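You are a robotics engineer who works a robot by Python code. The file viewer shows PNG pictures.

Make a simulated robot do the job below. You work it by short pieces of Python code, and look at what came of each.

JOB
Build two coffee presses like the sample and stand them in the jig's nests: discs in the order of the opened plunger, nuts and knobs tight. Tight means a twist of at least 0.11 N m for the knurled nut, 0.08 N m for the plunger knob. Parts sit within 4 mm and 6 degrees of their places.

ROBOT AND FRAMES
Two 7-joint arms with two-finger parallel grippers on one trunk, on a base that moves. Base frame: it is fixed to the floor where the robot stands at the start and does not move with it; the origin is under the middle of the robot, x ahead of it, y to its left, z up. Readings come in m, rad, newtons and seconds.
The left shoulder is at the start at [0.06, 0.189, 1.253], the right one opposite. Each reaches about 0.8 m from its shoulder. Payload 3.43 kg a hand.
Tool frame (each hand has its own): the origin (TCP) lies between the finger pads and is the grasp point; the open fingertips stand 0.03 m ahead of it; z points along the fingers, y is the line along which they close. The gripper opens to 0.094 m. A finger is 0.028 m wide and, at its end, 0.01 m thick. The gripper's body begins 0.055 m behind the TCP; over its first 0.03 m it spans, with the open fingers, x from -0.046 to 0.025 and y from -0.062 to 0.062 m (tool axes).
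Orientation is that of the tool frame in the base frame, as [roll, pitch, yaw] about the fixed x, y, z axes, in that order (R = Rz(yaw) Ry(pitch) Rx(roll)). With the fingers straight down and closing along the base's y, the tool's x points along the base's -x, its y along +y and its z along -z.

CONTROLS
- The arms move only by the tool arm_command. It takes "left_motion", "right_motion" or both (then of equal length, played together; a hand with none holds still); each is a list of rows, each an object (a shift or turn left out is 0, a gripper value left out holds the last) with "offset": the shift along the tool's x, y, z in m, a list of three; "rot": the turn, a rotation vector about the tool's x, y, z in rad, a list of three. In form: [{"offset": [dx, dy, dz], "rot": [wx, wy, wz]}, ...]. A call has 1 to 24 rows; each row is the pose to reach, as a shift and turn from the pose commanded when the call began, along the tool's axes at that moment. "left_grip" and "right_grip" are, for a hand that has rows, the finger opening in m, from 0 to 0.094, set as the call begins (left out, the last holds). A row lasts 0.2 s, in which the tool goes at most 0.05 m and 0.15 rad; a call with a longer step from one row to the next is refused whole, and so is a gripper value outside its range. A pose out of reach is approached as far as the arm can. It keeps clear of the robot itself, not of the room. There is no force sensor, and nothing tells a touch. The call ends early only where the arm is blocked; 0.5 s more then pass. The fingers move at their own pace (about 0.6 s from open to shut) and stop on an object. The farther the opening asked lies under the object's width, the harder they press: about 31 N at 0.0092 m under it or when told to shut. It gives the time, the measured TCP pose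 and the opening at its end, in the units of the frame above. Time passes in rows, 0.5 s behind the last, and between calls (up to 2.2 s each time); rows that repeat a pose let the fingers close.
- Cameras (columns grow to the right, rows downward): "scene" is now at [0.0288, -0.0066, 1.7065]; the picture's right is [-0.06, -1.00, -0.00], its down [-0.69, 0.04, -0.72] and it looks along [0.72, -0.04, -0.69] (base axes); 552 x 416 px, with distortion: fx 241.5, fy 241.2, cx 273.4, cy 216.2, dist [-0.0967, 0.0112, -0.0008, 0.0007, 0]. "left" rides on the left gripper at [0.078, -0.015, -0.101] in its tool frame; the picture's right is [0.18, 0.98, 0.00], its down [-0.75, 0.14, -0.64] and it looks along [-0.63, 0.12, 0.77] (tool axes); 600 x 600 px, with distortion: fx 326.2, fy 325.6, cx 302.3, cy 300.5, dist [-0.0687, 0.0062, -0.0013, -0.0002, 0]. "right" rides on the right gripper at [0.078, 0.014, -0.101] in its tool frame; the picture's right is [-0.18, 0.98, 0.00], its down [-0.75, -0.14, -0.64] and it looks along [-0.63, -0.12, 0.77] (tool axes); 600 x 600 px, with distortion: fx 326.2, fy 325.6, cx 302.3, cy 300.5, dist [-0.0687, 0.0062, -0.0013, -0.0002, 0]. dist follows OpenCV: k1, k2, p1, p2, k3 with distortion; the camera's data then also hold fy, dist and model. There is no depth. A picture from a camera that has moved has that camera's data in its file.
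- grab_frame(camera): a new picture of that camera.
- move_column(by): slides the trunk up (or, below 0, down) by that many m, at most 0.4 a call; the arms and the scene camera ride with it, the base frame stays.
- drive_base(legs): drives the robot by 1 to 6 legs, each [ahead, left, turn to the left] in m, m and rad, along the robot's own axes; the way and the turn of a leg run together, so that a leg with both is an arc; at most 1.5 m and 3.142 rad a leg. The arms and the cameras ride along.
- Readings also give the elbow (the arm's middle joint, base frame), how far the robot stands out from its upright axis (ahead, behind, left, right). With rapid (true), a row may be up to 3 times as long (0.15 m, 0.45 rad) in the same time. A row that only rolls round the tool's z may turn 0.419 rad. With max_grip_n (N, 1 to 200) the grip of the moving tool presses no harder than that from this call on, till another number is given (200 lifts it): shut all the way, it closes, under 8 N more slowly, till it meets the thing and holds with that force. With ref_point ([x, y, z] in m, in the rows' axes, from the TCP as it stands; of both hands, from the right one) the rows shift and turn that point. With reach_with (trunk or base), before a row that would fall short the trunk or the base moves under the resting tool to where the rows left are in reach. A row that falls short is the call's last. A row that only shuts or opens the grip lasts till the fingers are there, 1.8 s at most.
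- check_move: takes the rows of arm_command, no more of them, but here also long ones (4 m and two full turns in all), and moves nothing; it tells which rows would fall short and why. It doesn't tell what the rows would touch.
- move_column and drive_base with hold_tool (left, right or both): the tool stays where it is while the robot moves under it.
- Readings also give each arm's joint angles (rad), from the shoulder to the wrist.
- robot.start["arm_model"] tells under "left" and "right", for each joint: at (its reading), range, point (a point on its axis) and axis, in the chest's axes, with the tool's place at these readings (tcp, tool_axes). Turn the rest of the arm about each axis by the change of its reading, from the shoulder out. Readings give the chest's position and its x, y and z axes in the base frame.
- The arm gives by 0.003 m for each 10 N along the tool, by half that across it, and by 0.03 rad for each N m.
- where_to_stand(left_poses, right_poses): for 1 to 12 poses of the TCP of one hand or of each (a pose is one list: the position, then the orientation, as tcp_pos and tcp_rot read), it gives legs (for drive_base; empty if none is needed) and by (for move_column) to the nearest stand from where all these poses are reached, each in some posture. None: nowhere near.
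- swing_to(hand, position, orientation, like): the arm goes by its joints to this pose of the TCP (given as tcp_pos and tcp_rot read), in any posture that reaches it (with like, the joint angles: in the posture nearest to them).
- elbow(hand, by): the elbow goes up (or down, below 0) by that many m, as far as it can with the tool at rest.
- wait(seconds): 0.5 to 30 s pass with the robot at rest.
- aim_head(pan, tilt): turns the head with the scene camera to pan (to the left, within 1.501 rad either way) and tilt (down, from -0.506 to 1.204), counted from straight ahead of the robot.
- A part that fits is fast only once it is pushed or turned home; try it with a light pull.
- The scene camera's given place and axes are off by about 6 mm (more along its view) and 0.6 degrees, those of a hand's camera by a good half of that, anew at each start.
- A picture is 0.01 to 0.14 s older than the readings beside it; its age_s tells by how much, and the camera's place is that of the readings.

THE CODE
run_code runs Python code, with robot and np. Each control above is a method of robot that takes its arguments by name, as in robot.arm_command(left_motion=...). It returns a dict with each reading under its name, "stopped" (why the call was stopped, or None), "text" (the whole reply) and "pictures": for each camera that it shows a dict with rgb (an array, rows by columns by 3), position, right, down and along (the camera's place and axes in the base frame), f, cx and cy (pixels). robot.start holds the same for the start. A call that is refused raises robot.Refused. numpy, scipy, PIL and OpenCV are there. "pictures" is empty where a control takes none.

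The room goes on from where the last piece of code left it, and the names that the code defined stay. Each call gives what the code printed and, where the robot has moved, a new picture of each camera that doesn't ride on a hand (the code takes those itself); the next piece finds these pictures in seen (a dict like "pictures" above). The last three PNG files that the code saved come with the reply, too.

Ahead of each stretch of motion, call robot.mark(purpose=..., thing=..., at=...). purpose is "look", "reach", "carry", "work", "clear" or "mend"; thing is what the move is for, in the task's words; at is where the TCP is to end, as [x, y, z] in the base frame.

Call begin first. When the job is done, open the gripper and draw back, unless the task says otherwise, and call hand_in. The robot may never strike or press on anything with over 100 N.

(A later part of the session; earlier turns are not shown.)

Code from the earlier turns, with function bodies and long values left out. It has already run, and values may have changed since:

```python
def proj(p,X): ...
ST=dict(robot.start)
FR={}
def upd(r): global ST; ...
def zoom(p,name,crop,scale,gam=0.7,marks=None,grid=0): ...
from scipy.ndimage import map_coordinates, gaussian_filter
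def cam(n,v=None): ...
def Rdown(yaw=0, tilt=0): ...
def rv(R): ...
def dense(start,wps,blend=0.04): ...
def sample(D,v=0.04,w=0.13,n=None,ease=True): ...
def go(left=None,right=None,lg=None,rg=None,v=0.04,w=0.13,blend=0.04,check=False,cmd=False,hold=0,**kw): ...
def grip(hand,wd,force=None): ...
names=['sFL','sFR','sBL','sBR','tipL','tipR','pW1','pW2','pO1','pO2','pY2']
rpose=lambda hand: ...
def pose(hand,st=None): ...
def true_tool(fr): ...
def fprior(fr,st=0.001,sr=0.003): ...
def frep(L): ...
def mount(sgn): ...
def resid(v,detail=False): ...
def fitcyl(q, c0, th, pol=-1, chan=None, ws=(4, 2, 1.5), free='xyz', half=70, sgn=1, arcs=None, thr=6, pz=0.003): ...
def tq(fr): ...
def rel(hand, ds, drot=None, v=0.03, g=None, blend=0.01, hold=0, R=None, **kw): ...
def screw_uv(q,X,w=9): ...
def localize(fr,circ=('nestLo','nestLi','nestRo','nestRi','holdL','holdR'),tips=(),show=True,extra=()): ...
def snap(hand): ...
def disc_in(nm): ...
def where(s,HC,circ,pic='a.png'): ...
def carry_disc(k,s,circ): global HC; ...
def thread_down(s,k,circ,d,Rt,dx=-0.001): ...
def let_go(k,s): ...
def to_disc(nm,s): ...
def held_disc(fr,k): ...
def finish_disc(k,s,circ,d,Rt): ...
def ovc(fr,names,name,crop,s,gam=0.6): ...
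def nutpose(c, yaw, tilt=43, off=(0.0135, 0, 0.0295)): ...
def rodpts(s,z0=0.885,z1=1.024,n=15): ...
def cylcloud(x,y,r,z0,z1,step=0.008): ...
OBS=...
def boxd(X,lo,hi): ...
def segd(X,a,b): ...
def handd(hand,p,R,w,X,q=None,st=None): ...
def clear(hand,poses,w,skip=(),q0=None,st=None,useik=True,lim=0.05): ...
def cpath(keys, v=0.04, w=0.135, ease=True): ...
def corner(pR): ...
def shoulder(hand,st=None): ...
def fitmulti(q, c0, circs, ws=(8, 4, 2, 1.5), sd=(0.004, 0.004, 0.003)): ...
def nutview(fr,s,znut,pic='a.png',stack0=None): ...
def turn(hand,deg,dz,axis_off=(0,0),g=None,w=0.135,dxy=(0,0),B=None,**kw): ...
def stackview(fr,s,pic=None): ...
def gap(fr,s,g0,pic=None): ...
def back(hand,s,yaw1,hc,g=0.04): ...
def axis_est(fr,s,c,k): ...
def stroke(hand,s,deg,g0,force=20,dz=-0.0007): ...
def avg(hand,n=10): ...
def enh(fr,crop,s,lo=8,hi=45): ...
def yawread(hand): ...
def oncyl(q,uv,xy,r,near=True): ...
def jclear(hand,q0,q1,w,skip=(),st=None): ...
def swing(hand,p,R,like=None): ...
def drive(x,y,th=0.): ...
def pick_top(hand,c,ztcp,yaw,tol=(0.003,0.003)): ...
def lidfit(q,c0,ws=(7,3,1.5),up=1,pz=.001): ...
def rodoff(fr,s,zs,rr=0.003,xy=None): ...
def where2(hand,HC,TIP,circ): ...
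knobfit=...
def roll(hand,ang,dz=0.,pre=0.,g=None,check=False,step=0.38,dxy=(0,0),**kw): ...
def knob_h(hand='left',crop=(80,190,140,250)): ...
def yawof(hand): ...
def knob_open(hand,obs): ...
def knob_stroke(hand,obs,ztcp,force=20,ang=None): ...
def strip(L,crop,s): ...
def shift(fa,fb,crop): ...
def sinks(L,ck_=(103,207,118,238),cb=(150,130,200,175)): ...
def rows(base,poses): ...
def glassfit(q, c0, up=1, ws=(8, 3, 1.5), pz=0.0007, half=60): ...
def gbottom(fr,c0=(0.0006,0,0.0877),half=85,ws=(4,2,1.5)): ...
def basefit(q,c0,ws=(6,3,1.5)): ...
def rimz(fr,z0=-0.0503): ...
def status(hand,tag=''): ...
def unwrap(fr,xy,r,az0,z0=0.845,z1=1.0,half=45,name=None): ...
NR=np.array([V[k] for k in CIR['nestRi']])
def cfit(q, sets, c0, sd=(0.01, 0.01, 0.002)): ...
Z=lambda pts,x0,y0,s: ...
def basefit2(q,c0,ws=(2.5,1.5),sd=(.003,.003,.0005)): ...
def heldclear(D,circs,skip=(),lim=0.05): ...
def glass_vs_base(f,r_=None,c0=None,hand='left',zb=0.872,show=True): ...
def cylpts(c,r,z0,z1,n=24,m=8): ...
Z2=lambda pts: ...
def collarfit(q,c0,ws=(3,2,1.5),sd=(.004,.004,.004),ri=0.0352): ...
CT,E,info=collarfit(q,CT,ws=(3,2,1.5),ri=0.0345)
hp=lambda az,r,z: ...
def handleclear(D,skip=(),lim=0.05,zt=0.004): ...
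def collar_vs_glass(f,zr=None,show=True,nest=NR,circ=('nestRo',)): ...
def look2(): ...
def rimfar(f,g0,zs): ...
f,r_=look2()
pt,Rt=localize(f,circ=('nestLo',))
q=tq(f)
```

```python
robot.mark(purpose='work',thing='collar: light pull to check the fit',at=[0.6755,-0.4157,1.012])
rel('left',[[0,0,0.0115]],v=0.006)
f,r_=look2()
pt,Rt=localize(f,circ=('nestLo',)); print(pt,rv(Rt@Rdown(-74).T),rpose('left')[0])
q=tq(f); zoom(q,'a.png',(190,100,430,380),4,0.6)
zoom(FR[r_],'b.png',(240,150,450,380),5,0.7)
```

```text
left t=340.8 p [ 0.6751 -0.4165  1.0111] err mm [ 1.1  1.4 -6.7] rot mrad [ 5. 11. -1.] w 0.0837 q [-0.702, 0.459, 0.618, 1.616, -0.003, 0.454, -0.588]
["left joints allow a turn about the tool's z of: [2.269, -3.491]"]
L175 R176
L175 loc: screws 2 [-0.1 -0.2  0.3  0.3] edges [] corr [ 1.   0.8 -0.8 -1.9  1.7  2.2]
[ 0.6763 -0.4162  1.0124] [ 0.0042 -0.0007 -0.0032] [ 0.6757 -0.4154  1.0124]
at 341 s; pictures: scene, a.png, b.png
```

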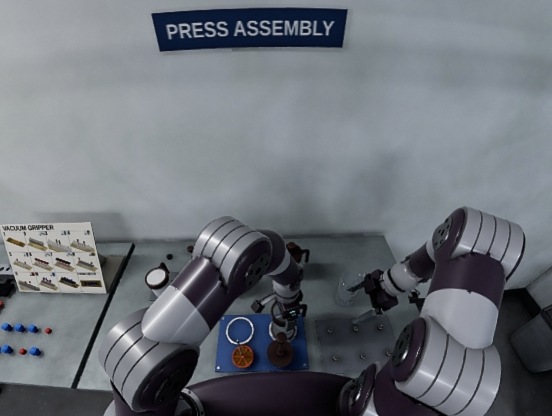

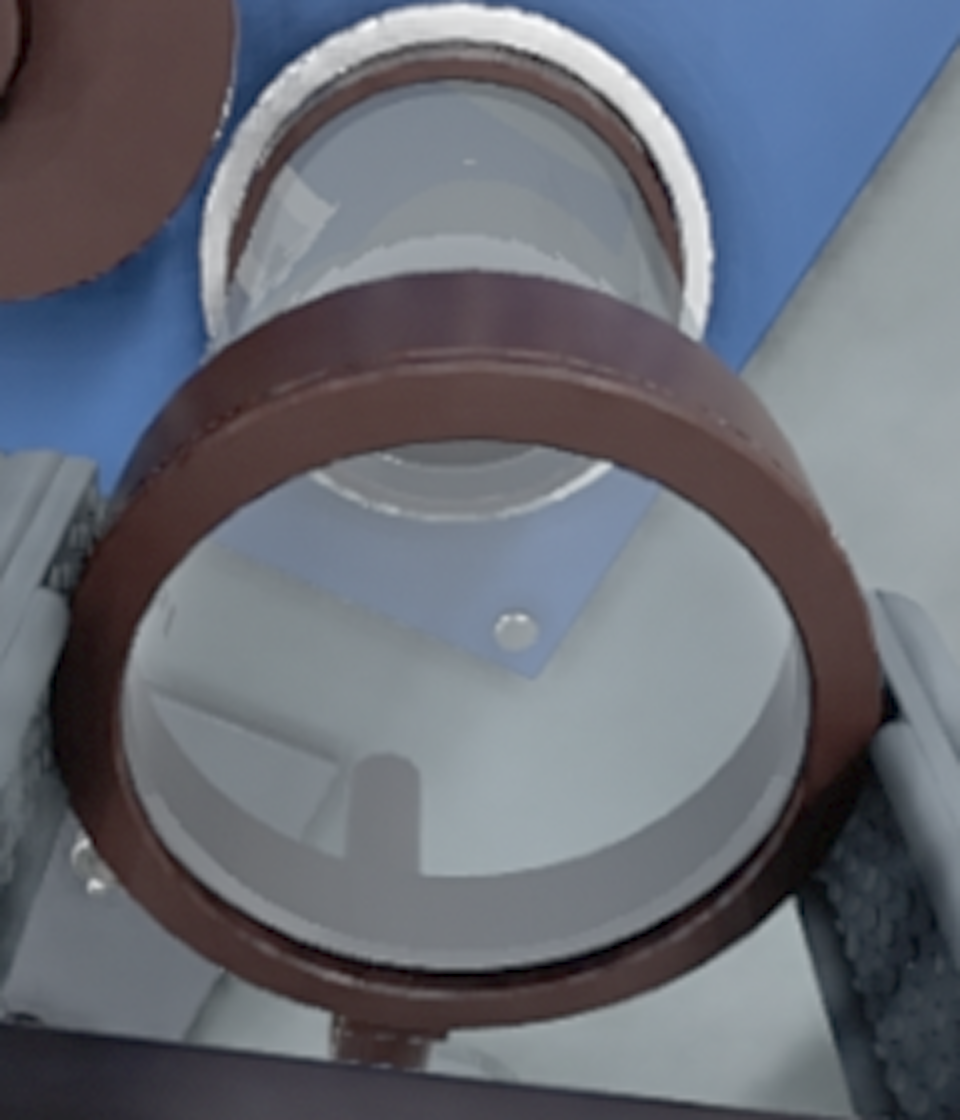

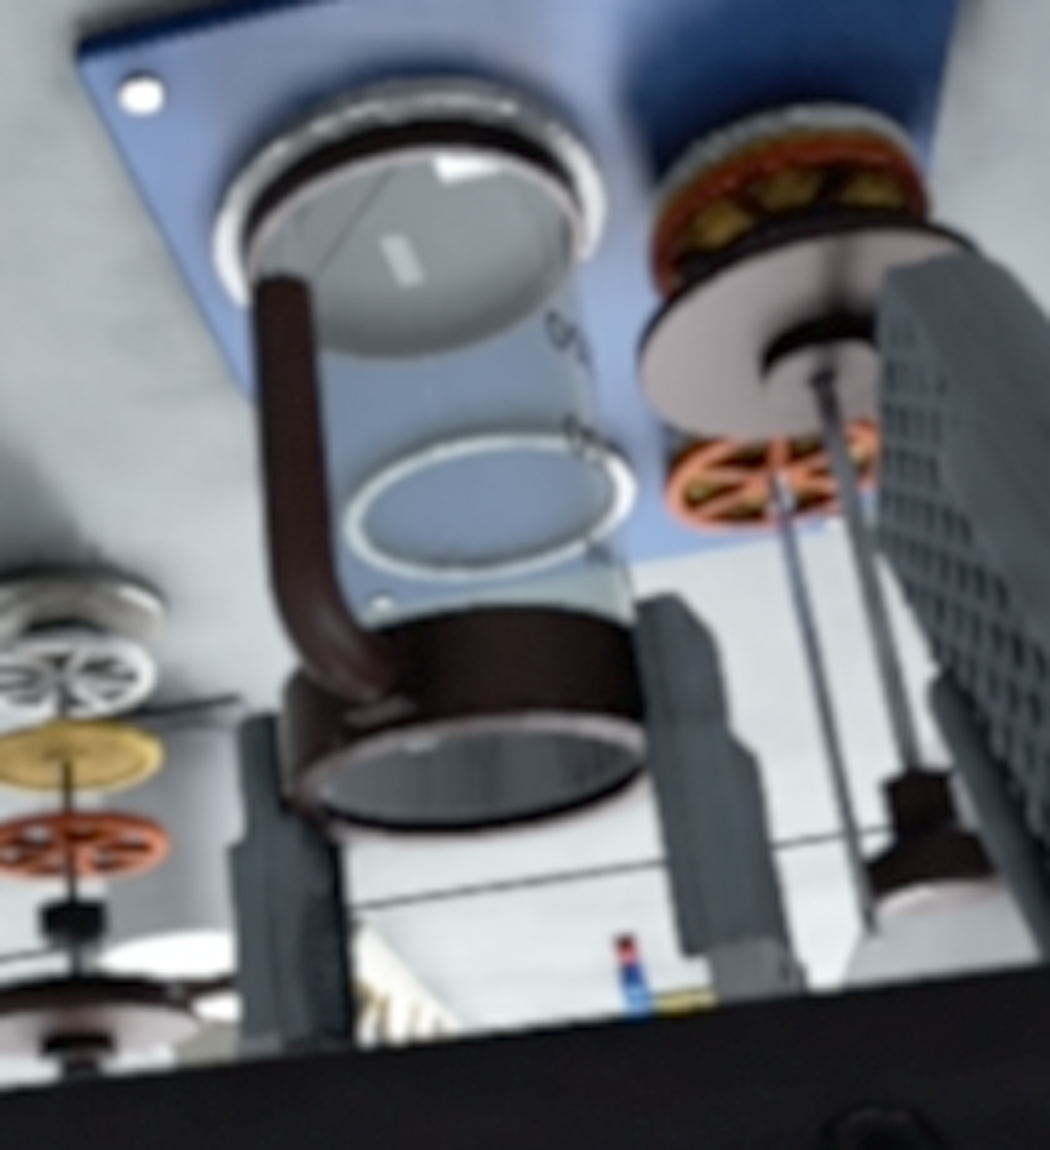

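```python
robot.mark(purpose='carry',thing='collar: set down on the glass',at=[0.6757,-0.4157,1.0075])
rel('left',[[-0.0003,0.0002,-0.0055]],v=0.005)
robot.mark(purpose='clear',thing='collar on the glass',at=[0.6757,-0.4157,1.0075])
grip('left',0.093)
OBS['pressR']=np.vstack([cylpts(NR,0.038,0.86,0.98),cylpts(NR,0.0416,0.979,1.004),cylpts((NR[0]+0.075*np.cos(np.radians(-75)),NR[1]+0.075*np.sin(np.radians(-75))),0.007,0.917,0.998)])
RR=np.array([0.5866,-0.3997])
pl=pose('left')[0]
wl=[([pl[0]+0.002,pl[1],1.095],Rdown(-76)),([RR[0]+0.002,RR[1],1.115],Rdown(-170)),([RR[0],RR[1],1.09],Rdown(-180))]
Sl=sample(dense(pose('left'),wl,[0.015,0.02])); print(len(Sl)); q_=clear('left',Sl,0.093)
S2=sample(dense(Sl[-1],[([RR[0],RR[1],1.05],Rdown(-180)),([RR[0],RR[1],1.225],Rdown(-180)),([NR[0],NR[1],1.225],Rdown(-180)),([NR[0],NR[1],1.06],Rdown(-180))],0.001)); clear('left',S2,0.03,q0=q_)
go(left=wl+[([RR[0],RR[1],1.05],Rdown(-180)),([RR[0],RR[1],1.225],Rdown(-180)),([NR[0],NR[1],1.225],Rdown(-180)),([NR[0],NR[1],1.06],Rdown(-180))],blend=0.002,check=True)
```

```text
left t=341.4 p [ 0.6751 -0.4167  1.0074] err mm [ 0.3 -0.4  1.8] rot mrad [-2. -6.  1.] w 0.0837 q [-0.703, 0.463, 0.625, 1.616, -0.007, 0.436, -0.583]
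["left joints allow a turn about the tool's z of: [2.269, -3.491]"]
left grip -> 0.0926 p [ 0.6736 -0.4166  1.0062] None
18
{'rodR': (0.013, 'finger', 0), 'pressR': (0.003, 'finger', 0)} ik err 0.0000
 q min [-0.85  0.24  0.22  1.66 -0.    0.43 -2.29] max [-0.7   0.44  0.57  2.16  0.    0.61 -0.59] end [-0.85  0.27  0.3   2.14  0.    0.43 -2.29]
{'rodR': (0.001, 'finger', 0), 'pressR': (0.029, 'finger', 12)} ik err 0.0048
 q min [-0.85  0.12 -0.34  1.93  0.    0.36 -2.44] max [-0.7   0.58  0.35  2.16  0.    0.96 -2.29] end [-0.7   0.58  0.14  1.93  0.    0.49 -2.44]
check: 30 rows left hand would fall short: row 20 (row 20: joint 6 at its end (1 is at the shoulder); short by 0.023 m and 0.0 rad; another posture of the arm reaches the last pose; with reach_with the robot looks for a place from which the rows are in reach)
at 342 s; pictures: scene
```

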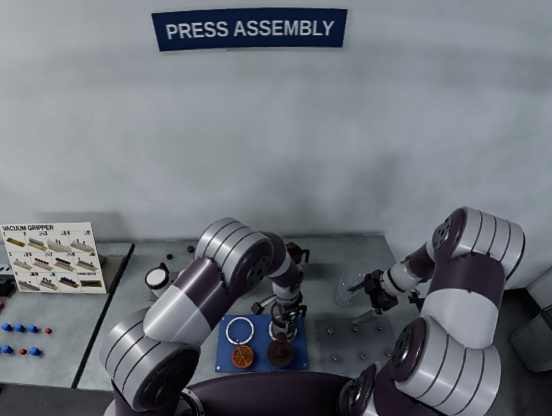

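```python
for dz in (0.06,0.085):
    st=dict(ST); st['chest position']=list(np.array(ST['chest position'])+[0,0,dz])
    S2=sample(dense((pl+[0,0,dz],Rdown(-74)),[([RR[0],RR[1],1.1],Rdown(-180)),([RR[0],RR[1],1.05],Rdown(-180)),([RR[0],RR[1],1.225],Rdown(-180)),([NR[0],NR[1],1.225],Rdown(-180)),([NR[0],NR[1],1.06],Rdown(-180))],0.001)); clear('left',S2,0.04,st=st)
```

```text
{'rodR': (0.006, 'finger', 15), 'pressR': (0.027, 'finger', 27)} ik err 0.0000
 q min [-0.85  0.15  0.06  1.64  0.    0.18 -2.44] max [-0.7   0.7   0.6   2.14  0.    0.79 -0.65] end [-0.7   0.7   0.24  1.86  0.    0.35 -2.44]
{'rodR': (0.006, 'finger', 15), 'pressR': (0.027, 'finger', 27)} ik err 0.0000
 q min [-0.85  0.18  0.13  1.64  0.    0.12 -2.44] max [-0.7   0.75  0.6   2.12  0.    0.71 -0.65] end [-0.7   0.75  0.28  1.81  0.    0.3  -2.44]
at 342 s; pictures: none, as the robot has not moved
```

```python
robot.mark(purpose='clear',thing='collar on the glass (trunk up for the plunger)',at=[pl[0],pl[1],1.087])
r=upd(robot.move_column(by=0.08)); print(ST['chest position'],r['stopped'],pose('left')[0],pose('right')[0])
robot.mark(purpose='reach',thing='plunger knob (first plunger)',at=[RR[0],RR[1],1.052])
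go(left=[([0.62,-0.406,1.098],Rdown(-140)),([RR[0],RR[1],1.088],Rdown(-180))],lg=0.05)
f,r_=look2()
pt,Rt=localize(f,circ=('nestLo','nestLi')); print(pt,rv(Rt@Rdown(-180).T),rpose('left')[0])
q=cam(f); K,E,info=knobfit(q,[RR[0],RR[1],1.042]); print('knob',K,info)
zoom(q,'a.png',(0,0,600,420),2.2,0.7,marks=[(E,(255,0,0))]); zoom(FR[r_],'b.png',(200,80,500,380),3.5,0.7,grid=50)
```

```text
[0.3302, -0.3631, 1.3363] None [ 0.6758 -0.4161  1.0864] [ 0.6627 -0.6317  1.1491]
left t=346.9 p [ 0.5827 -0.3996  1.0889] err mm [-3.9  0.1  0.9] rot mrad [-1. -1.  2.] w 0.0503 q [-0.857, 0.309, 0.656, 1.932, -0.002, 0.241, -2.281]
["left joints allow a turn about the tool's z of: [0.698, -2.443]"]
L177 R178
L177 loc: screws 2 [-0.2  0.   0.3  0.1] edges [12, 18] corr [ 1.  -0.9 -1.6  4.3  1.3  2.6]
[ 0.585  -0.4003  1.0892] [-0.0031 -0.0057  0.0004] [ 0.5841 -0.3986  1.088 ]
knob [ 0.5878 -0.3992  1.0446] [(26, 0.04), (26, 0.06)]
at 347 s; pictures: scene, a.png, b.png
```

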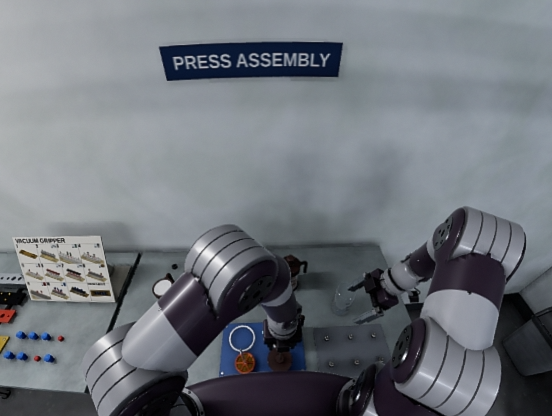

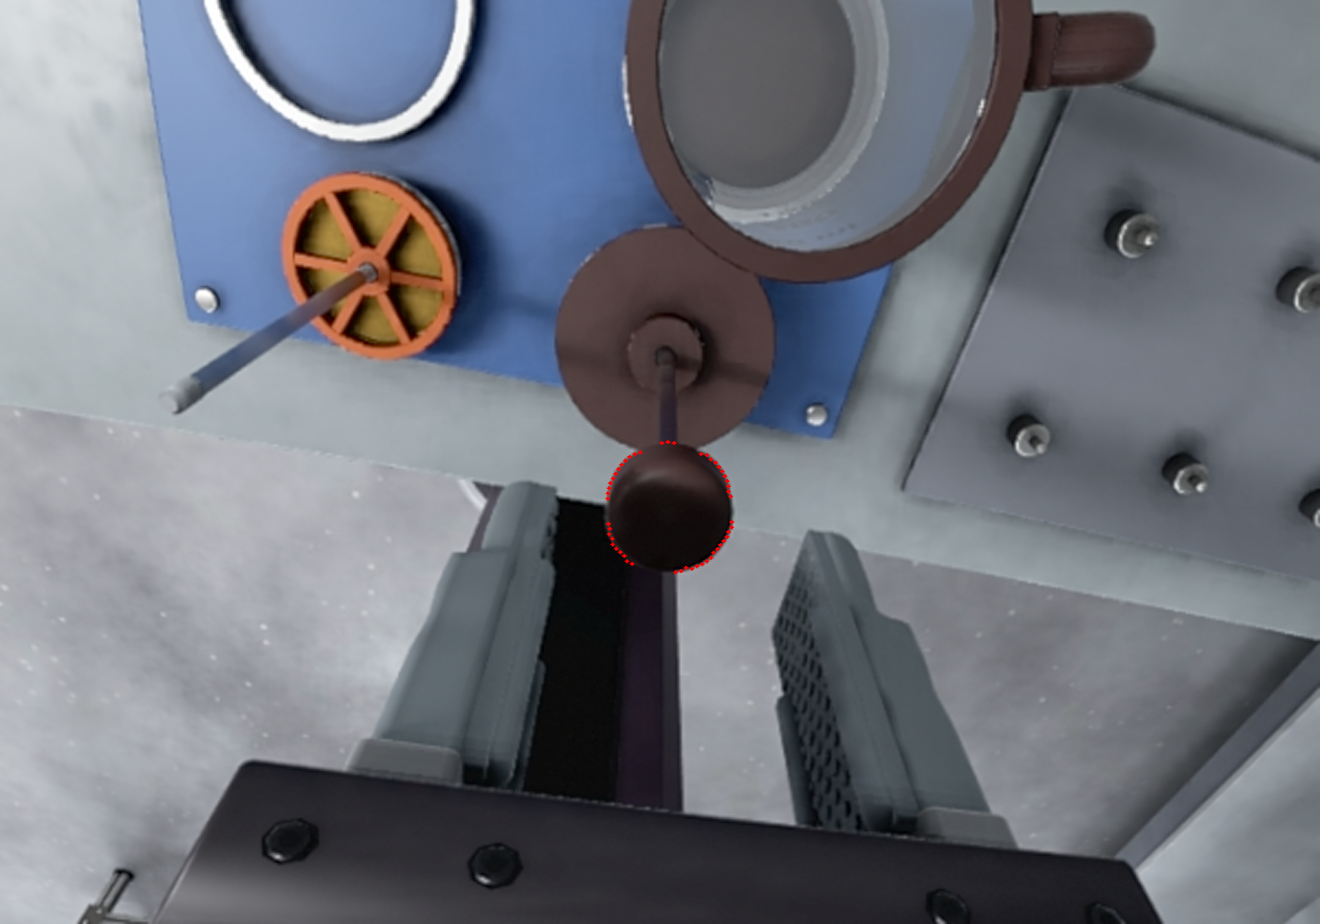

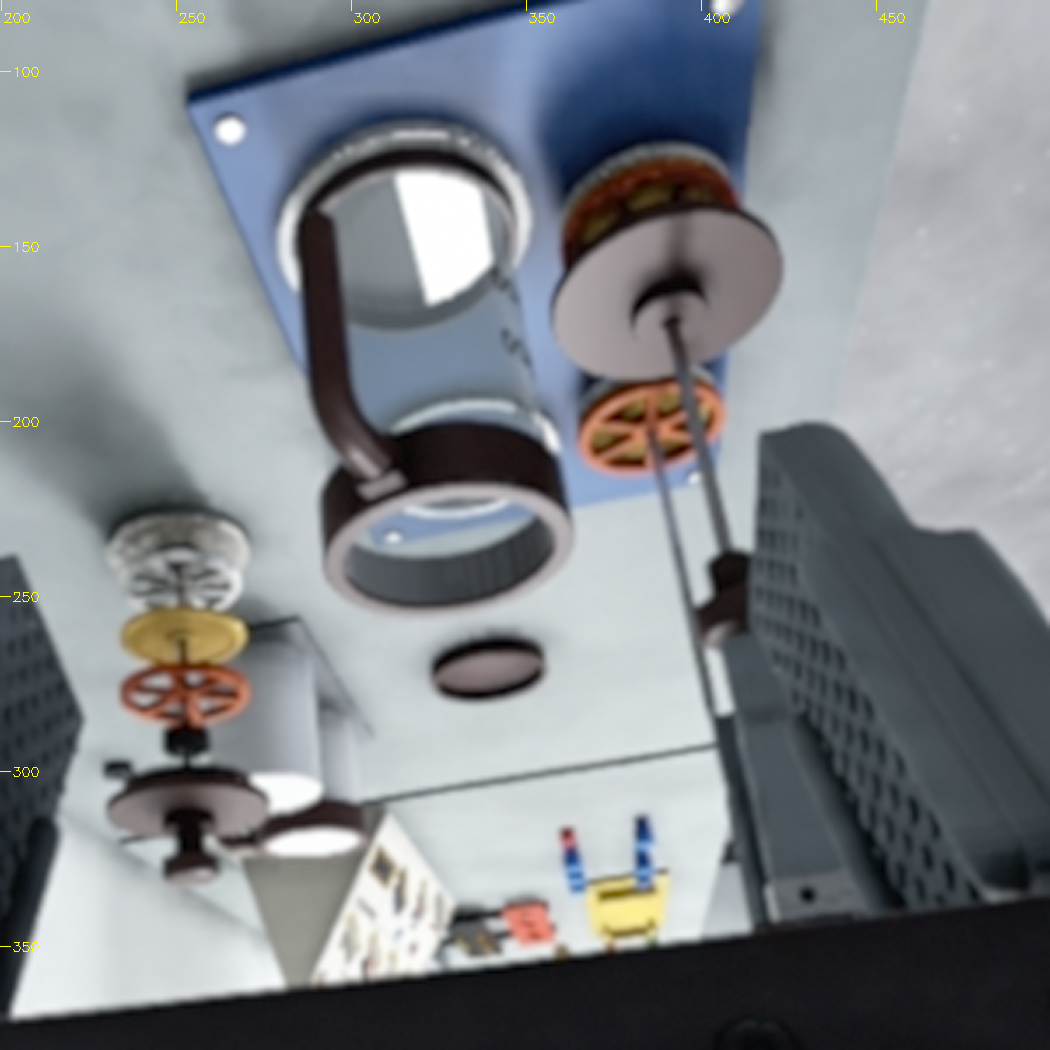

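```python
d=np.array([0.5868,-0.3995,1.050])-pt
rel('left',[[d[0]*0.8,d[1]*0.8,d[2]*0.5],[d[0]*0.8,d[1]*0.8,d[2]]],drot=0.7*rv(Rdown(-180)@Rt.T),R=Rt,v=0.02)
f,r_=look2()
pt,Rt=localize(f,circ=('nestLo','nestLi')); print(pt,rv(Rt@Rdown(-180).T),rpose('left')[0])
q=tq(f); K,E,info=knobfit(q,[0,0,0.007],up=-1,pz=0.0005); print('knob in tool',K,info)
zoom(q,'a.png',(150,80,450,380),3.5,0.7,marks=[(E,(255,0,0))])
```

```text
left t=348.1 p [ 0.5855 -0.3995  1.048 ] err mm [ 1.4 -0.6 -1.7] rot mrad [ 1. 12.  5.] w 0.0503 q [-0.845, 0.426, 0.705, 1.857, 0.044, 0.159, -2.335]
["left joints allow a turn about the tool's z of: [0.698, -2.443]"]
L179 R180
Traceback (most recent call last):
  File "code128", line 4, in <module>
    pt,Rt=localize(f,circ=('nestLo','nestLi')); print(pt,rv(Rt@Rdown(-180).T),rpose('left')[0])
          ~~~~~~~~^^^^^^^^^^^^^^^^^^^^^^^^^^^^
  File "code24", line 22, in localize
    q=cam(fr); po=[(P(n),norm_uv(q,[u])[0]) for n in('sFL','sFR','sBL','sBR') for u in [screw_uv(q,P(n))] if u is not None]
                         ~~~~~~~^^^^^^^
  File "code8", line 16, in norm_uv
    n=cv2.undistortPointsIter(np.array(uvs,float).reshape(-1,1,2),K(p),np.array(p['dist'],float),None,None,(3,50,1e-9))[:,0]
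                                                                  ~^^^
TypeError: 'numpy.ndarray' object is not callable
at 348 s; pictures: scene
```

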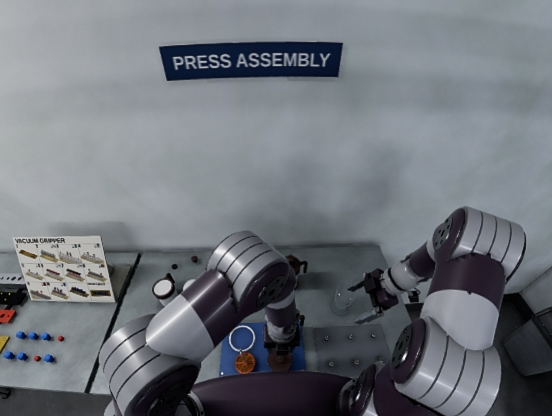

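```python
def K(p): return np.array([[p['f'],0,p['cx']],[0,p['fy'],p['cy']],[0,0,1.]])
# list of helper names that must not be overwritten
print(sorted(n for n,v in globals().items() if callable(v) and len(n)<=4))
pt,Rt=localize(f,circ=('nestLo','nestLi')); print(pt,rv(Rt@Rdown(-180).T),rpose('left')[0])
q=tq(f); Kn,E,info=knobfit(q,[0,0,0.007],up=-1,pz=0.0005); print('knob in tool',Kn,info)
zoom(q,'a.png',(150,80,450,380),3.5,0.7,marks=[(E,(255,0,0))])
```

```text
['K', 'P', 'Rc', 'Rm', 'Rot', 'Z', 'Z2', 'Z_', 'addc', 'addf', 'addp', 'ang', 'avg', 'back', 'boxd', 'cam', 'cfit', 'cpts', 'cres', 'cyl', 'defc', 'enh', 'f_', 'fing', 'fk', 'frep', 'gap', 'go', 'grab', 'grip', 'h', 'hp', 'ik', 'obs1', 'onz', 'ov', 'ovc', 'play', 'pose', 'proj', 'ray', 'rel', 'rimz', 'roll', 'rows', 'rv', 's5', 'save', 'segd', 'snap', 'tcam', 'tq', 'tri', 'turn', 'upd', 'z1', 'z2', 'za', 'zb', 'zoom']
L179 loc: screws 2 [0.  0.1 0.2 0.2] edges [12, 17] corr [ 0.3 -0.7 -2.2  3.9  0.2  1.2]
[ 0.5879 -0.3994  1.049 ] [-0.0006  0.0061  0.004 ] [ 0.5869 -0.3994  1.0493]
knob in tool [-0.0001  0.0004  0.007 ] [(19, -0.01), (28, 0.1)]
at 348 s; pictures: a.png
```

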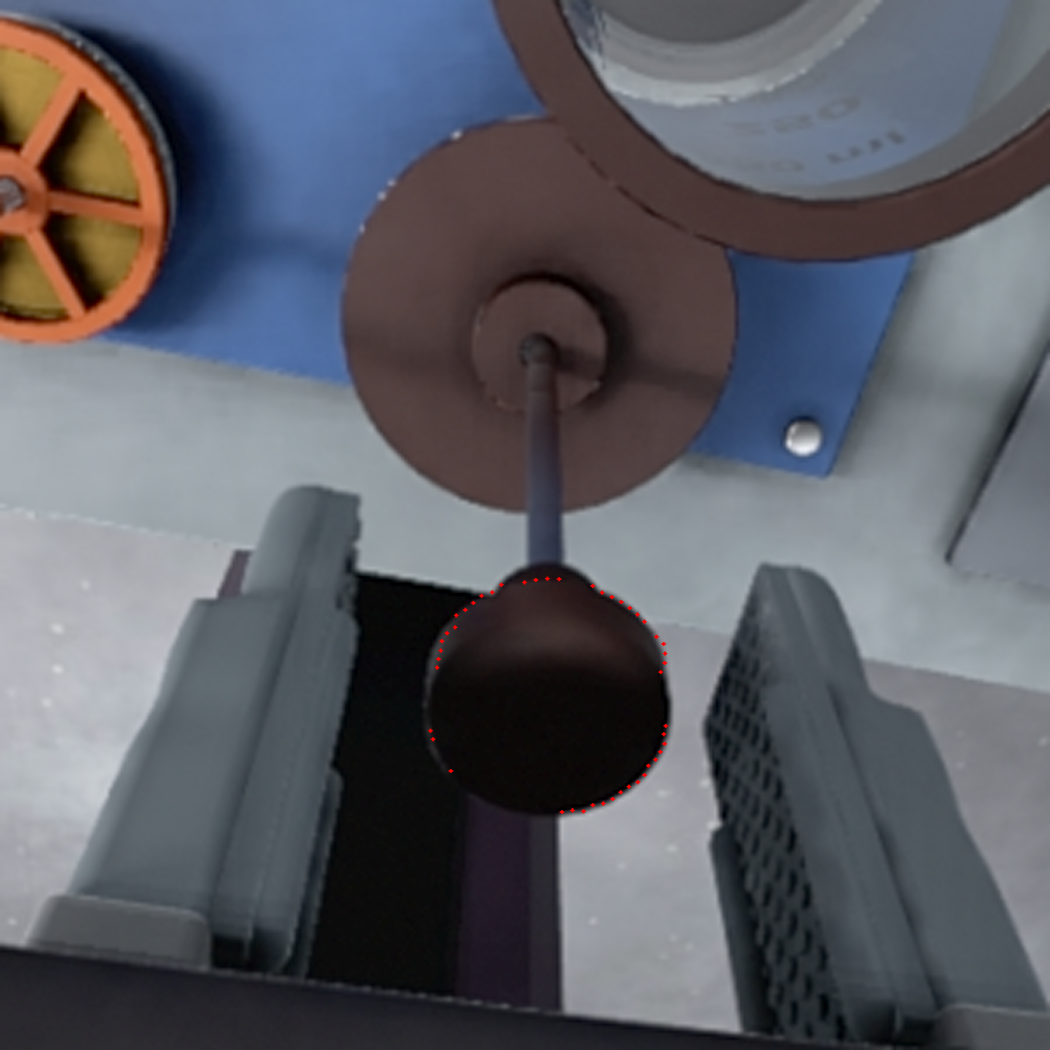

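```python
import types,builtins
used={}
for n,v in list(globals().items()):
    if isinstance(v,types.FunctionType):
        def names(c):
            s_=set(c.co_names)
            for k in c.co_consts:
                if isinstance(k,types.CodeType): s_|=names(k)
            return s_
        for m in names(v.__code__):
            if m in globals() and not callable(globals()[m]) and not isinstance(globals()[m],types.ModuleType): used.setdefault(m,[]).append(n)
print({k:v[:4] for k,v in used.items()})
grip('left',0.0,200)
robot.mark(purpose='carry',thing='first plunger into the glass',at=[NR[0],NR[1],1.058])
rel('left',[[0,0,0.025]],v=0.012)
f,r_=look2()
pt,Rt=localize(f,circ=('nestLo','nestLi')); print(pt,rv(Rt@Rdown(-180).T),rpose('left')[0])
q=tq(f); Kn,E,info=knobfit(q,[0,0,0.007],up=-1,pz=0.0005); print('knob in tool',Kn,info)
Ld,E,info=lidfit(q,[0,0,0.1437],up=-1); print('lid in tool',Ld,info)
zoom(q,'a.png',(150,80,450,380),3.5,0.7,marks=[(E,(255,0,0))]); zoom(FR[r_],'b.png',(270,90,450,270),6,0.7,grid=50)
```

```text
{'T': ['Rc', 'fk', 'cam', 'cres'], 'V': ['P', 'cam', 'addp', 'defc'], 'ST': ['upd', 'pose', 'grab', 'fk'], 'LAST': ['pose'], 'robot': ['pose', 'grab', 'play', 'grip'], 'FR': ['grab', 'cam', 'addp', 'addc'], 'AM': ['fk', 'ik'], 'c_': ['norm_uv', 'cpts', 'rodoff', 'unwrap'], 'POBS': ['addp', 'solve', '_resid0'], 'PRI': ['addp', 'defc', 'solve', '_resid0'], 'CIR': ['defc', 'cpts', 'edges', 'ang'], 'COBS': ['addc', 'solve', 'ov', '_resid0'], 'r_': ['resid', 'ik', 'fitcyl', 'cpath'], 'SD': ['solve', 'showv'], 'CMD': ['play', 'go', 'swing'], 'RB': ['obs1', 'disc_in'], 'MT': ['tpose', 'tcam'], 'FOBS': ['addf', '_resid1'], 'R0': ['tcam'], 'NF': ['snap'], 'TH': ['held_disc'], 'CH': ['held_disc'], 'HC': ['carry_disc', 'thread_down', 'finish_disc'], 'CY': ['ovc'],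 'OBS': ['clear', 'heldclear', 'handleclear'], 'COFF': ['corner', 'turn'], 'OR': ['nutview', 'stackview', 'gap'], 'FF': ['back'], 'Ns': ['f_'], 'q': ['f_'], 'zf': ['f_'], 'BR': ['lidfit', 'knobfit', 'basefit', 'glass_vs_base'], 'KH': ['knob_open'], 'GB': ['rimz', 'glass_vs_base'], 'NR': ['glass_vs_base'], 'cs': ['hp'], 'CT': ['collar_vs_glass']}
left grip -> 0.0283 p [ 0.5853 -0.3985  1.049 ] None
left t=350.1 p [ 0.5852 -0.4002  1.0721] err mm [-0.1 -1.7 -1.9] rot mrad [ 1. -1. -0.] w 0.0283 q [-0.852, 0.358, 0.672, 1.901, 0.005, 0.215, -2.292]
["left joints allow a turn about the tool's z of: [0.698, -2.443]"]
L181 R182
L181 loc: screws 2 [-0.   0.1  0.5  0.2] edges [12, 17] corr [ 0.5 -0.3 -2.4  3.5  1.9  0.8]
[ 0.5874 -0.4006  1.0735] [0.0032 0.002  0.003 ] [ 0.5858 -0.3994  1.0731]
knob in tool [0.0004 0.0009 0.0069] [(15, 0.52), (17, 0.02)]
lid in tool [-0.0017 -0.0004  0.1374] [(33, -0.02), (27, 0.1), (26, 0.13)]
at 350 s; pictures: scene, a.png, b.png
```

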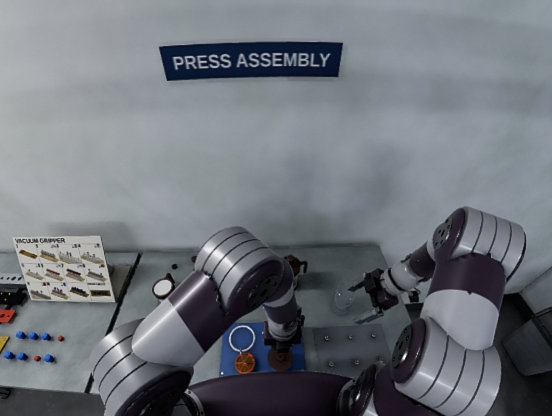

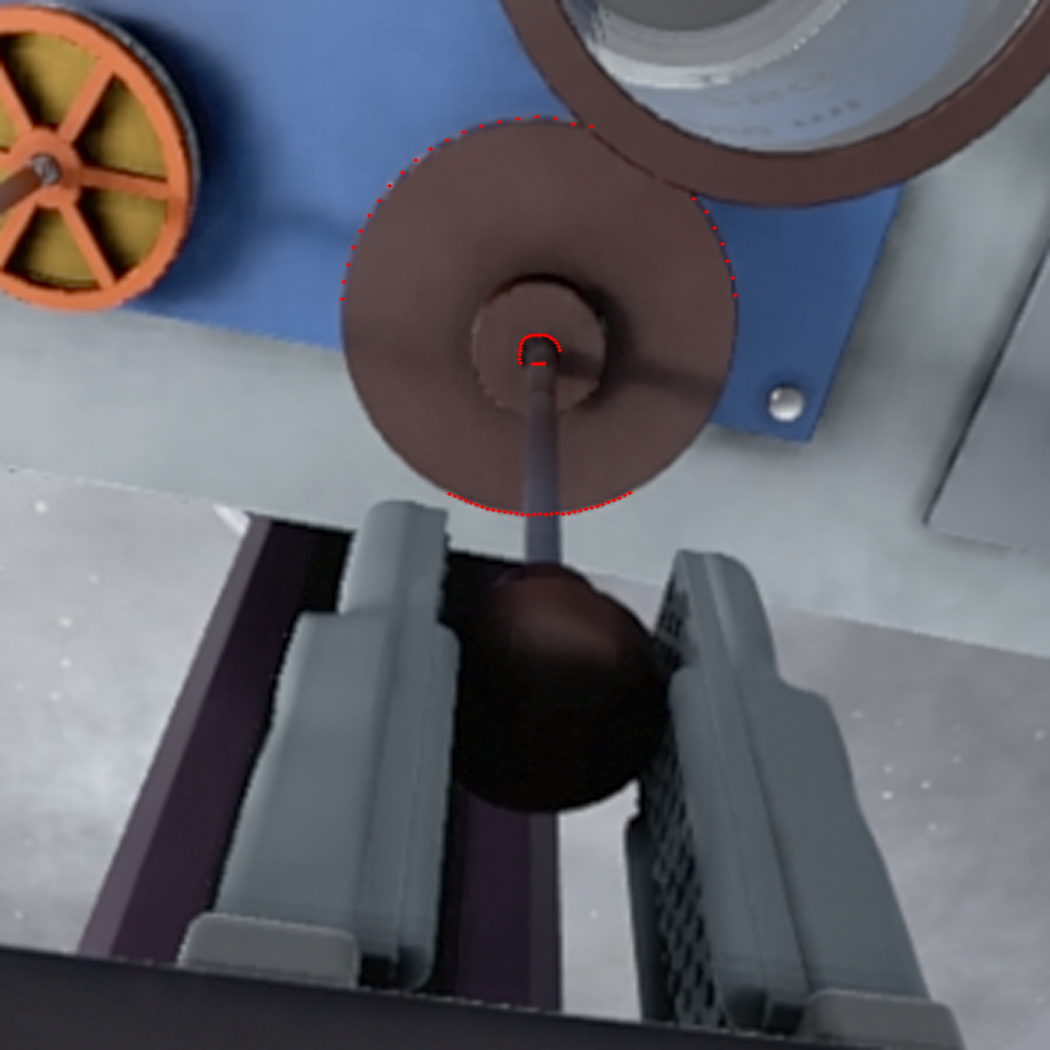

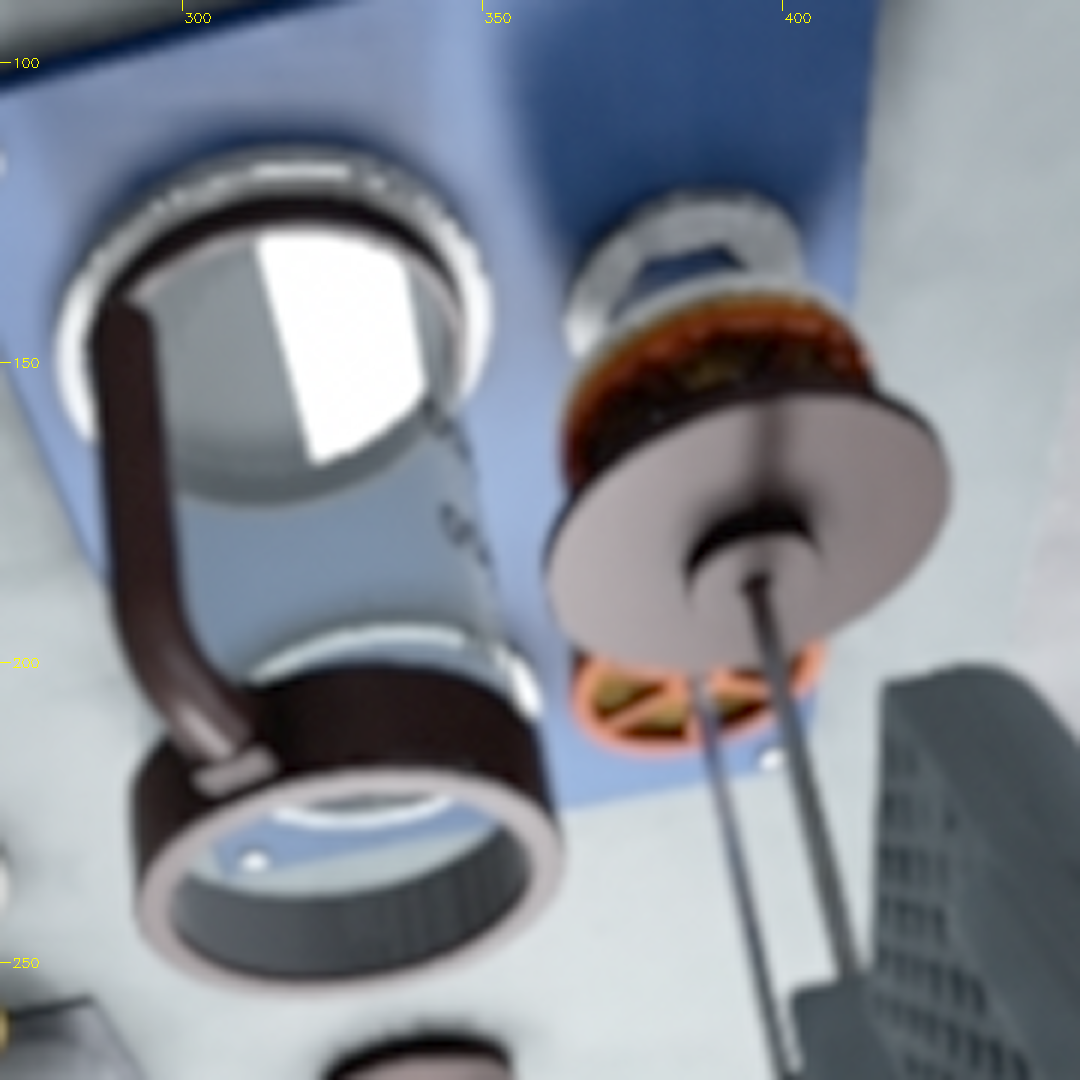

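```python
pl=pose('left')[0]; off=pt-pl
wl=[([pl[0]-0.008,pl[1]+0.001,1.10],Rdown(-180)),([pl[0]-0.008,pl[1]+0.001,1.225],Rdown(-180)),([NR[0]-0.0005,NR[1],1.225],Rdown(-180)),([NR[0]-0.0005,NR[1],1.20],Rdown(-180))]
bl=[0.01,0.018,0.012]
Sl=sample(dense(pose('left'),wl,bl),0.03); print(len(Sl)); heldclear(Sl,[(0.146,0.151,0.0419),(0.15,0.183,0.034),(0.183,0.191,0.014)],skip=('rodR','lidR','stackR'))
go(left=wl,blend=bl,v=0.03)
f,r_=look2()
pt,Rt=localize(f,circ=('nestLo','nestLi')); print(pt,rv(Rt@Rdown(-180).T),rpose('left')[0])
q=tq(f); Ld,E,info=lidfit(q,Ld,up=-1); print('lid in tool',Ld,info)
zoom(q,'a.png',(200,70,410,260),5,0.7,marks=[(E,(255,0,0))]); zoom(FR[r_],'b.png',(270,170,400,310),8,0.7,grid=50)
```

```text
11
held {'pressR': (0.015, 10)}
left t=352.7 p [ 0.676  -0.4128  1.2015] err mm [0.4 3.  1.5] rot mrad [-2.  1. -4.] w 0.0283 q [-0.691, 0.279, 0.4, 1.751, 0.007, 0.712, -2.459]
["left joints allow a turn about the tool's z of: [0.524, -5.411]"]
L183 R184
L183 loc: screws 3 [-0.3  0.   0.2  0.5  0.6 -0.2] edges [33, 33] corr [ 1.1  0.1 -1.4  1.7  4.3  0.3]
[ 0.6772 -0.4142  1.2025] [-0.005  -0.0008 -0.0011] [ 0.676  -0.4121  1.2021]
lid in tool [-0.0025 -0.0006  0.1384] [(33, -0.08), (31, 0.13), (24, 0.4)]
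at 353 s; pictures: scene, a.png, b.png
```

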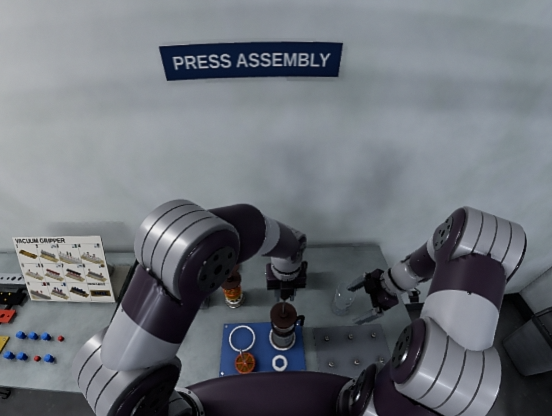

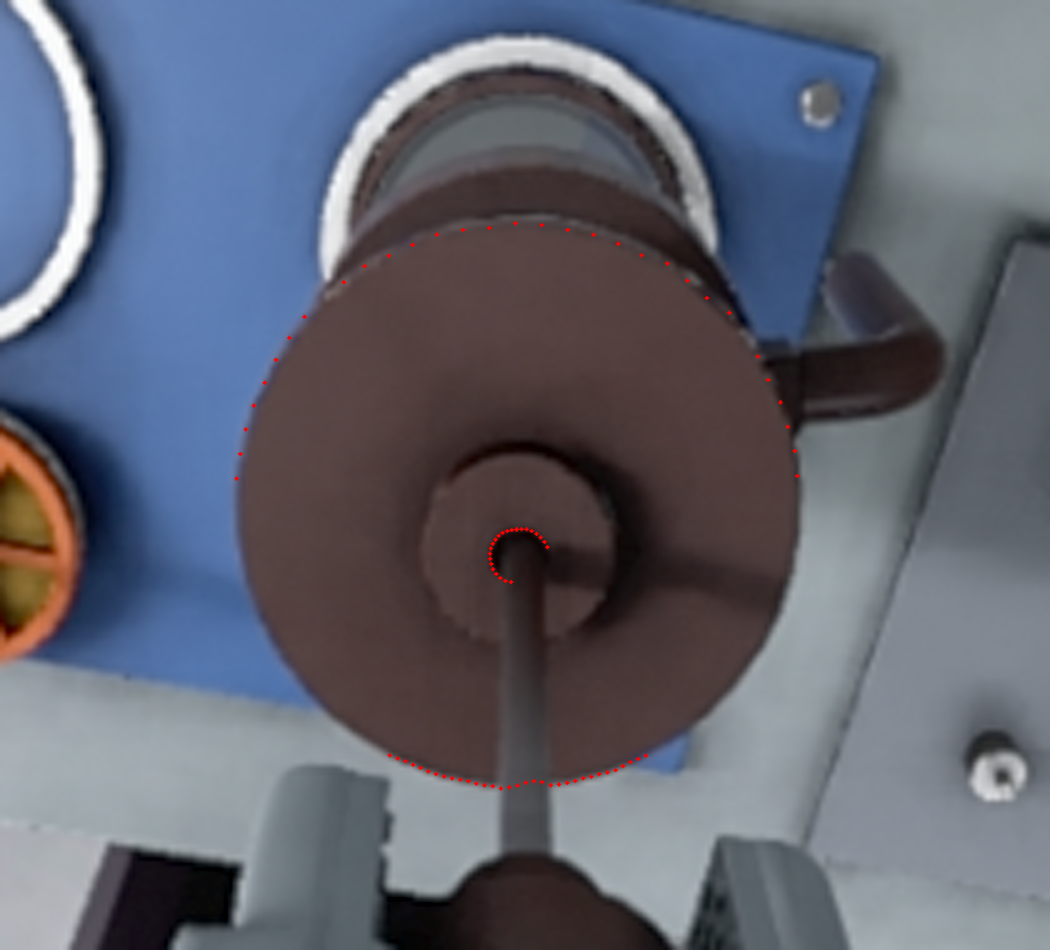

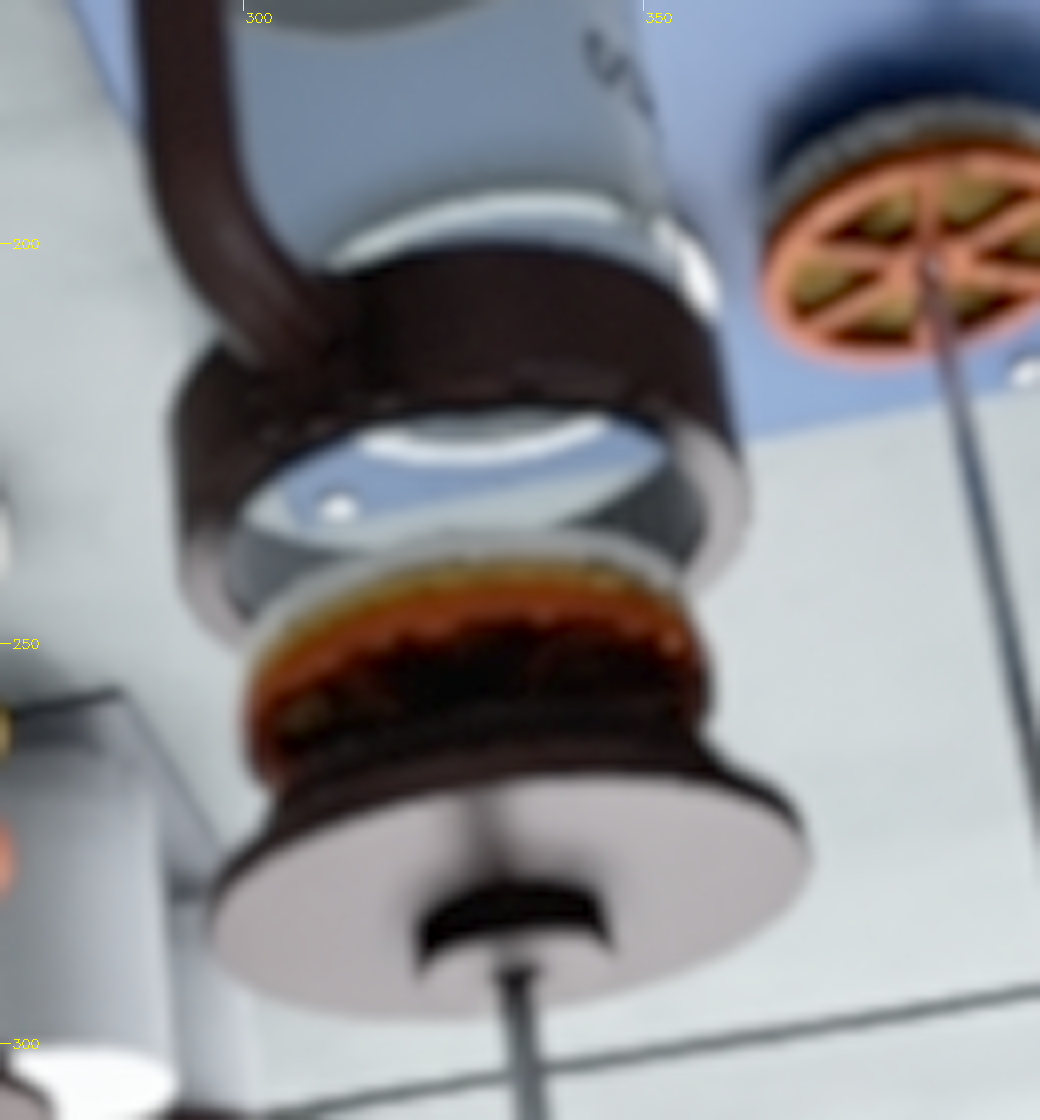

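```python
def latoff(fr,X,zs,rr,win=0.004,dzs=(-.0005,0,.0005),q=None):
    # lateral offset and half width of a vertical cylinder's outline, at heights zs
    q=q or cam(fr); g=FR[fr].get('avg',FR[fr]['rgb']).astype(float); g=255*(g/255)**0.7; X=np.array(X[:2],float)
    u=X-q['position'][:2]; D_=np.linalg.norm(u); u/=D_; n=np.array([-u[1],u[0]]); out=[]
    be=np.arcsin(rr/D_); Xc=X-u*rr*np.sin(be); hw=rr*np.cos(be)
    for z_ in zs:
        ed=[]
        for sg in(-1,1):
            t=sg*hw+np.arange(-win,win,.0001); pr=0
            for dz in dzs:
                U=proj(q,np.c_[Xc[0]+t*n[0],Xc[1]+t*n[1],np.full(len(t),z_+dz)])
                pr=pr+np.stack([map_coordinates(g[...,c],[U[:,1],U[:,0]],order=3) for c in range(3)],1)
            d=np.linalg.norm(np.gradient(gaussian_filter(pr,(3,0)),axis=0),axis=1); ed.append(t[np.argmax(d)])
        out.append([z_,(ed[0]+ed[1])/2*1e3,(ed[1]-ed[0])/2/np.cos(be)*1e3])
    out=np.array(out); print(fr,'n',np.round(n,2),'z,off,r:',np.round(out,3).tolist()); return n,out
localize('R184',circ=('nestRo',))
latoff('R184',[0.6757,-0.4157],(0.985,0.99,0.995,1.0),0.0416)
latoff('R184',[0.6757,-0.4157],(1.022,1.025,1.028,1.031,1.034),0.033)
latoff('R184',[0.6757,-0.4157],(1.053,1.055),0.0419)
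latoff('R184',[0.6757,-0.4157],(1.08,1.09,1.10,1.11),0.003,win=0.0028)
q=cam('L183'); cc,E,info=fitmulti(q,[0.6757,-0.4157,0.979],[(0,.0416,'near',45,1,None,3)],ws=(4,2,1.5),sd=(.003,.003,.0001)); print('collar',cc,info)
latoff('L183',[0.6757,-0.4157],(1.07,1.08,1.10,1.12,1.14,1.15),0.003,win=0.0029)
print('lid world',pt+Rt@Ld,'disc guess',pt+Rt@(np.array([Ld[0],Ld[1],0])*1.3+[0,0,0.18]))
```

```text
R184 loc: screws 2 [ 0.1  0.3 -0.5 -0.4] edges [6] corr [-0.1 -0.4 -0.7  3.  -1.5  2.5]
R184 n [-0.99  0.1 ] z,off,r: [[0.985, -0.65, 41.046], [0.99, -0.85, 41.046], [0.995, -0.55, 41.55], [1.0, -0.55, 42.054]]
R184 n [-0.99  0.1 ] z,off,r: [[1.022, -2.05, 32.447], [1.025, -1.95, 32.95], [1.028, -1.8, 33.0], [1.031, -2.0, 33.0], [1.034, -2.0, 32.397]]
R184 n [-0.99  0.1 ] z,off,r: [[1.053, -0.05, 39.733], [1.055, -0.4, 40.59]]
R184 n [-0.99  0.1 ] z,off,r: [[1.08, -1.65, 2.45], [1.09, -1.65, 2.45], [1.1, -1.6, 2.4], [1.11, -1.6, 2.4]]
collar [ 0.6728 -0.4172  0.979 ] [(31, 0.05)]
L183 n [ 0.22 -0.98] z,off,r: [[1.07, -0.9, 4.201], [1.08, -0.3, 2.5], [1.1, -0.75, 3.15], [1.12, -1.2, 2.8], [1.14, -0.95, 2.65], [1.15, -1.1, 2.7]]
lid world [ 0.6749 -0.4143  1.0641] disc guess [ 0.6742 -0.4143  1.0225]
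at 353 s; pictures: none, as the robot has not moved
```

```python
rel('left',[[-0.0011,-0.0016,-0.012]],v=0.008)
f,r_=look2()
def plunger_off(f,r_,C=(0.6757,-0.4157),zd=(1.012,1.015,1.018),circ=('nestLo','nestLi'),cr=('nestRo',)):
    pt,Rt=localize(f,circ=circ); localize(r_,circ=cr); print(pt,rv(Rt@Rdown(corner((pt,Rt))[3]).T) if False else '')
    latoff(r_,C,(0.985,0.99,0.995),0.0416); latoff(r_,C,zd,0.033); latoff(r_,C,pt[2]-np.array([0.12,0.11,0.10]),0.003,win=0.0028)
    q=cam(f); cc,E,info=fitmulti(q,[C[0],C[1],0.979],[(0,.0416,'near',45,1,None,3)],ws=(4,2,1.5),sd=(.003,.003,.0001))
    n,o=latoff(f,C,pt[2]-np.array([0.125,0.11,0.10,0.08,0.06]),0.003,win=0.0029); print('collar',cc,info,'lateral mm',(cc[:2]-C)@n*1e3)
    Ld2,E2,info=lidfit(tq(f),Ld,up=-1); print('lid tool',Ld2,'world',pt+Rt@Ld2)
    zoom(q,'a.png',(200,70,410,260),5,0.7,marks=[(E,(255,0,0))])
plunger_off(f,r_); zoom(FR[r_],'b.png',(270,170,400,310),8,0.7,grid=50)
```

```text
left t=353.5 p [ 0.6744 -0.4155  1.1885] err mm [-0.5 -1.1 -1.1] rot mrad [-4.  5.  2.] w 0.0283 q [-0.696, 0.298, 0.415, 1.749, 0.007, 0.677, -2.454]
["left joints allow a turn about the tool's z of: [0.524, -5.411]"]
L185 R186
L185 loc: screws 3 [-0.3 -0.1  0.1  0.5  0.7 -0.2] edges [33, 33] corr [ 0.7  0.  -2.8  5.4  0.6 -0.2]
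R186 loc: screws 2 [ 0.2  0.3 -0.5 -0.3] edges [8] corr [-0.1 -0.4 -0.7  3.1 -1.2  2.3]
[ 0.6769 -0.4158  1.1902] 
R186 n [-0.99  0.1 ] z,off,r: [[0.985, -0.75, 41.146], [0.99, -0.6, 40.894], [0.995, -0.5, 41.499]]
R186 n [-0.99  0.1 ] z,off,r: [[1.012, -1.2, 33.201], [1.015, -1.25, 33.151], [1.018, -1.3, 33.201]]
R186 n [-0.99  0.1 ] z,off,r: [[1.07, -1.1, 2.2], [1.08, -1.1, 2.5], [1.09, -1.0, 2.2]]
L185 n [ 0.2  -0.98] z,off,r: [[1.065, 0.45, 1.349], [1.08, 1.2, 2.3], [1.09, 0.75, 3.05], [1.11, -0.8, 1.599], [1.13, 0.5, 2.6]]
collar [ 0.675  -0.4146  0.979 ] [(23, -0.04)] lateral mm -1.2409434313813115
lid tool [-0.0025 -0.0006  0.1386] world [ 0.6743 -0.4159  1.0516]
at 353 s; pictures: scene, a.png, b.png
```

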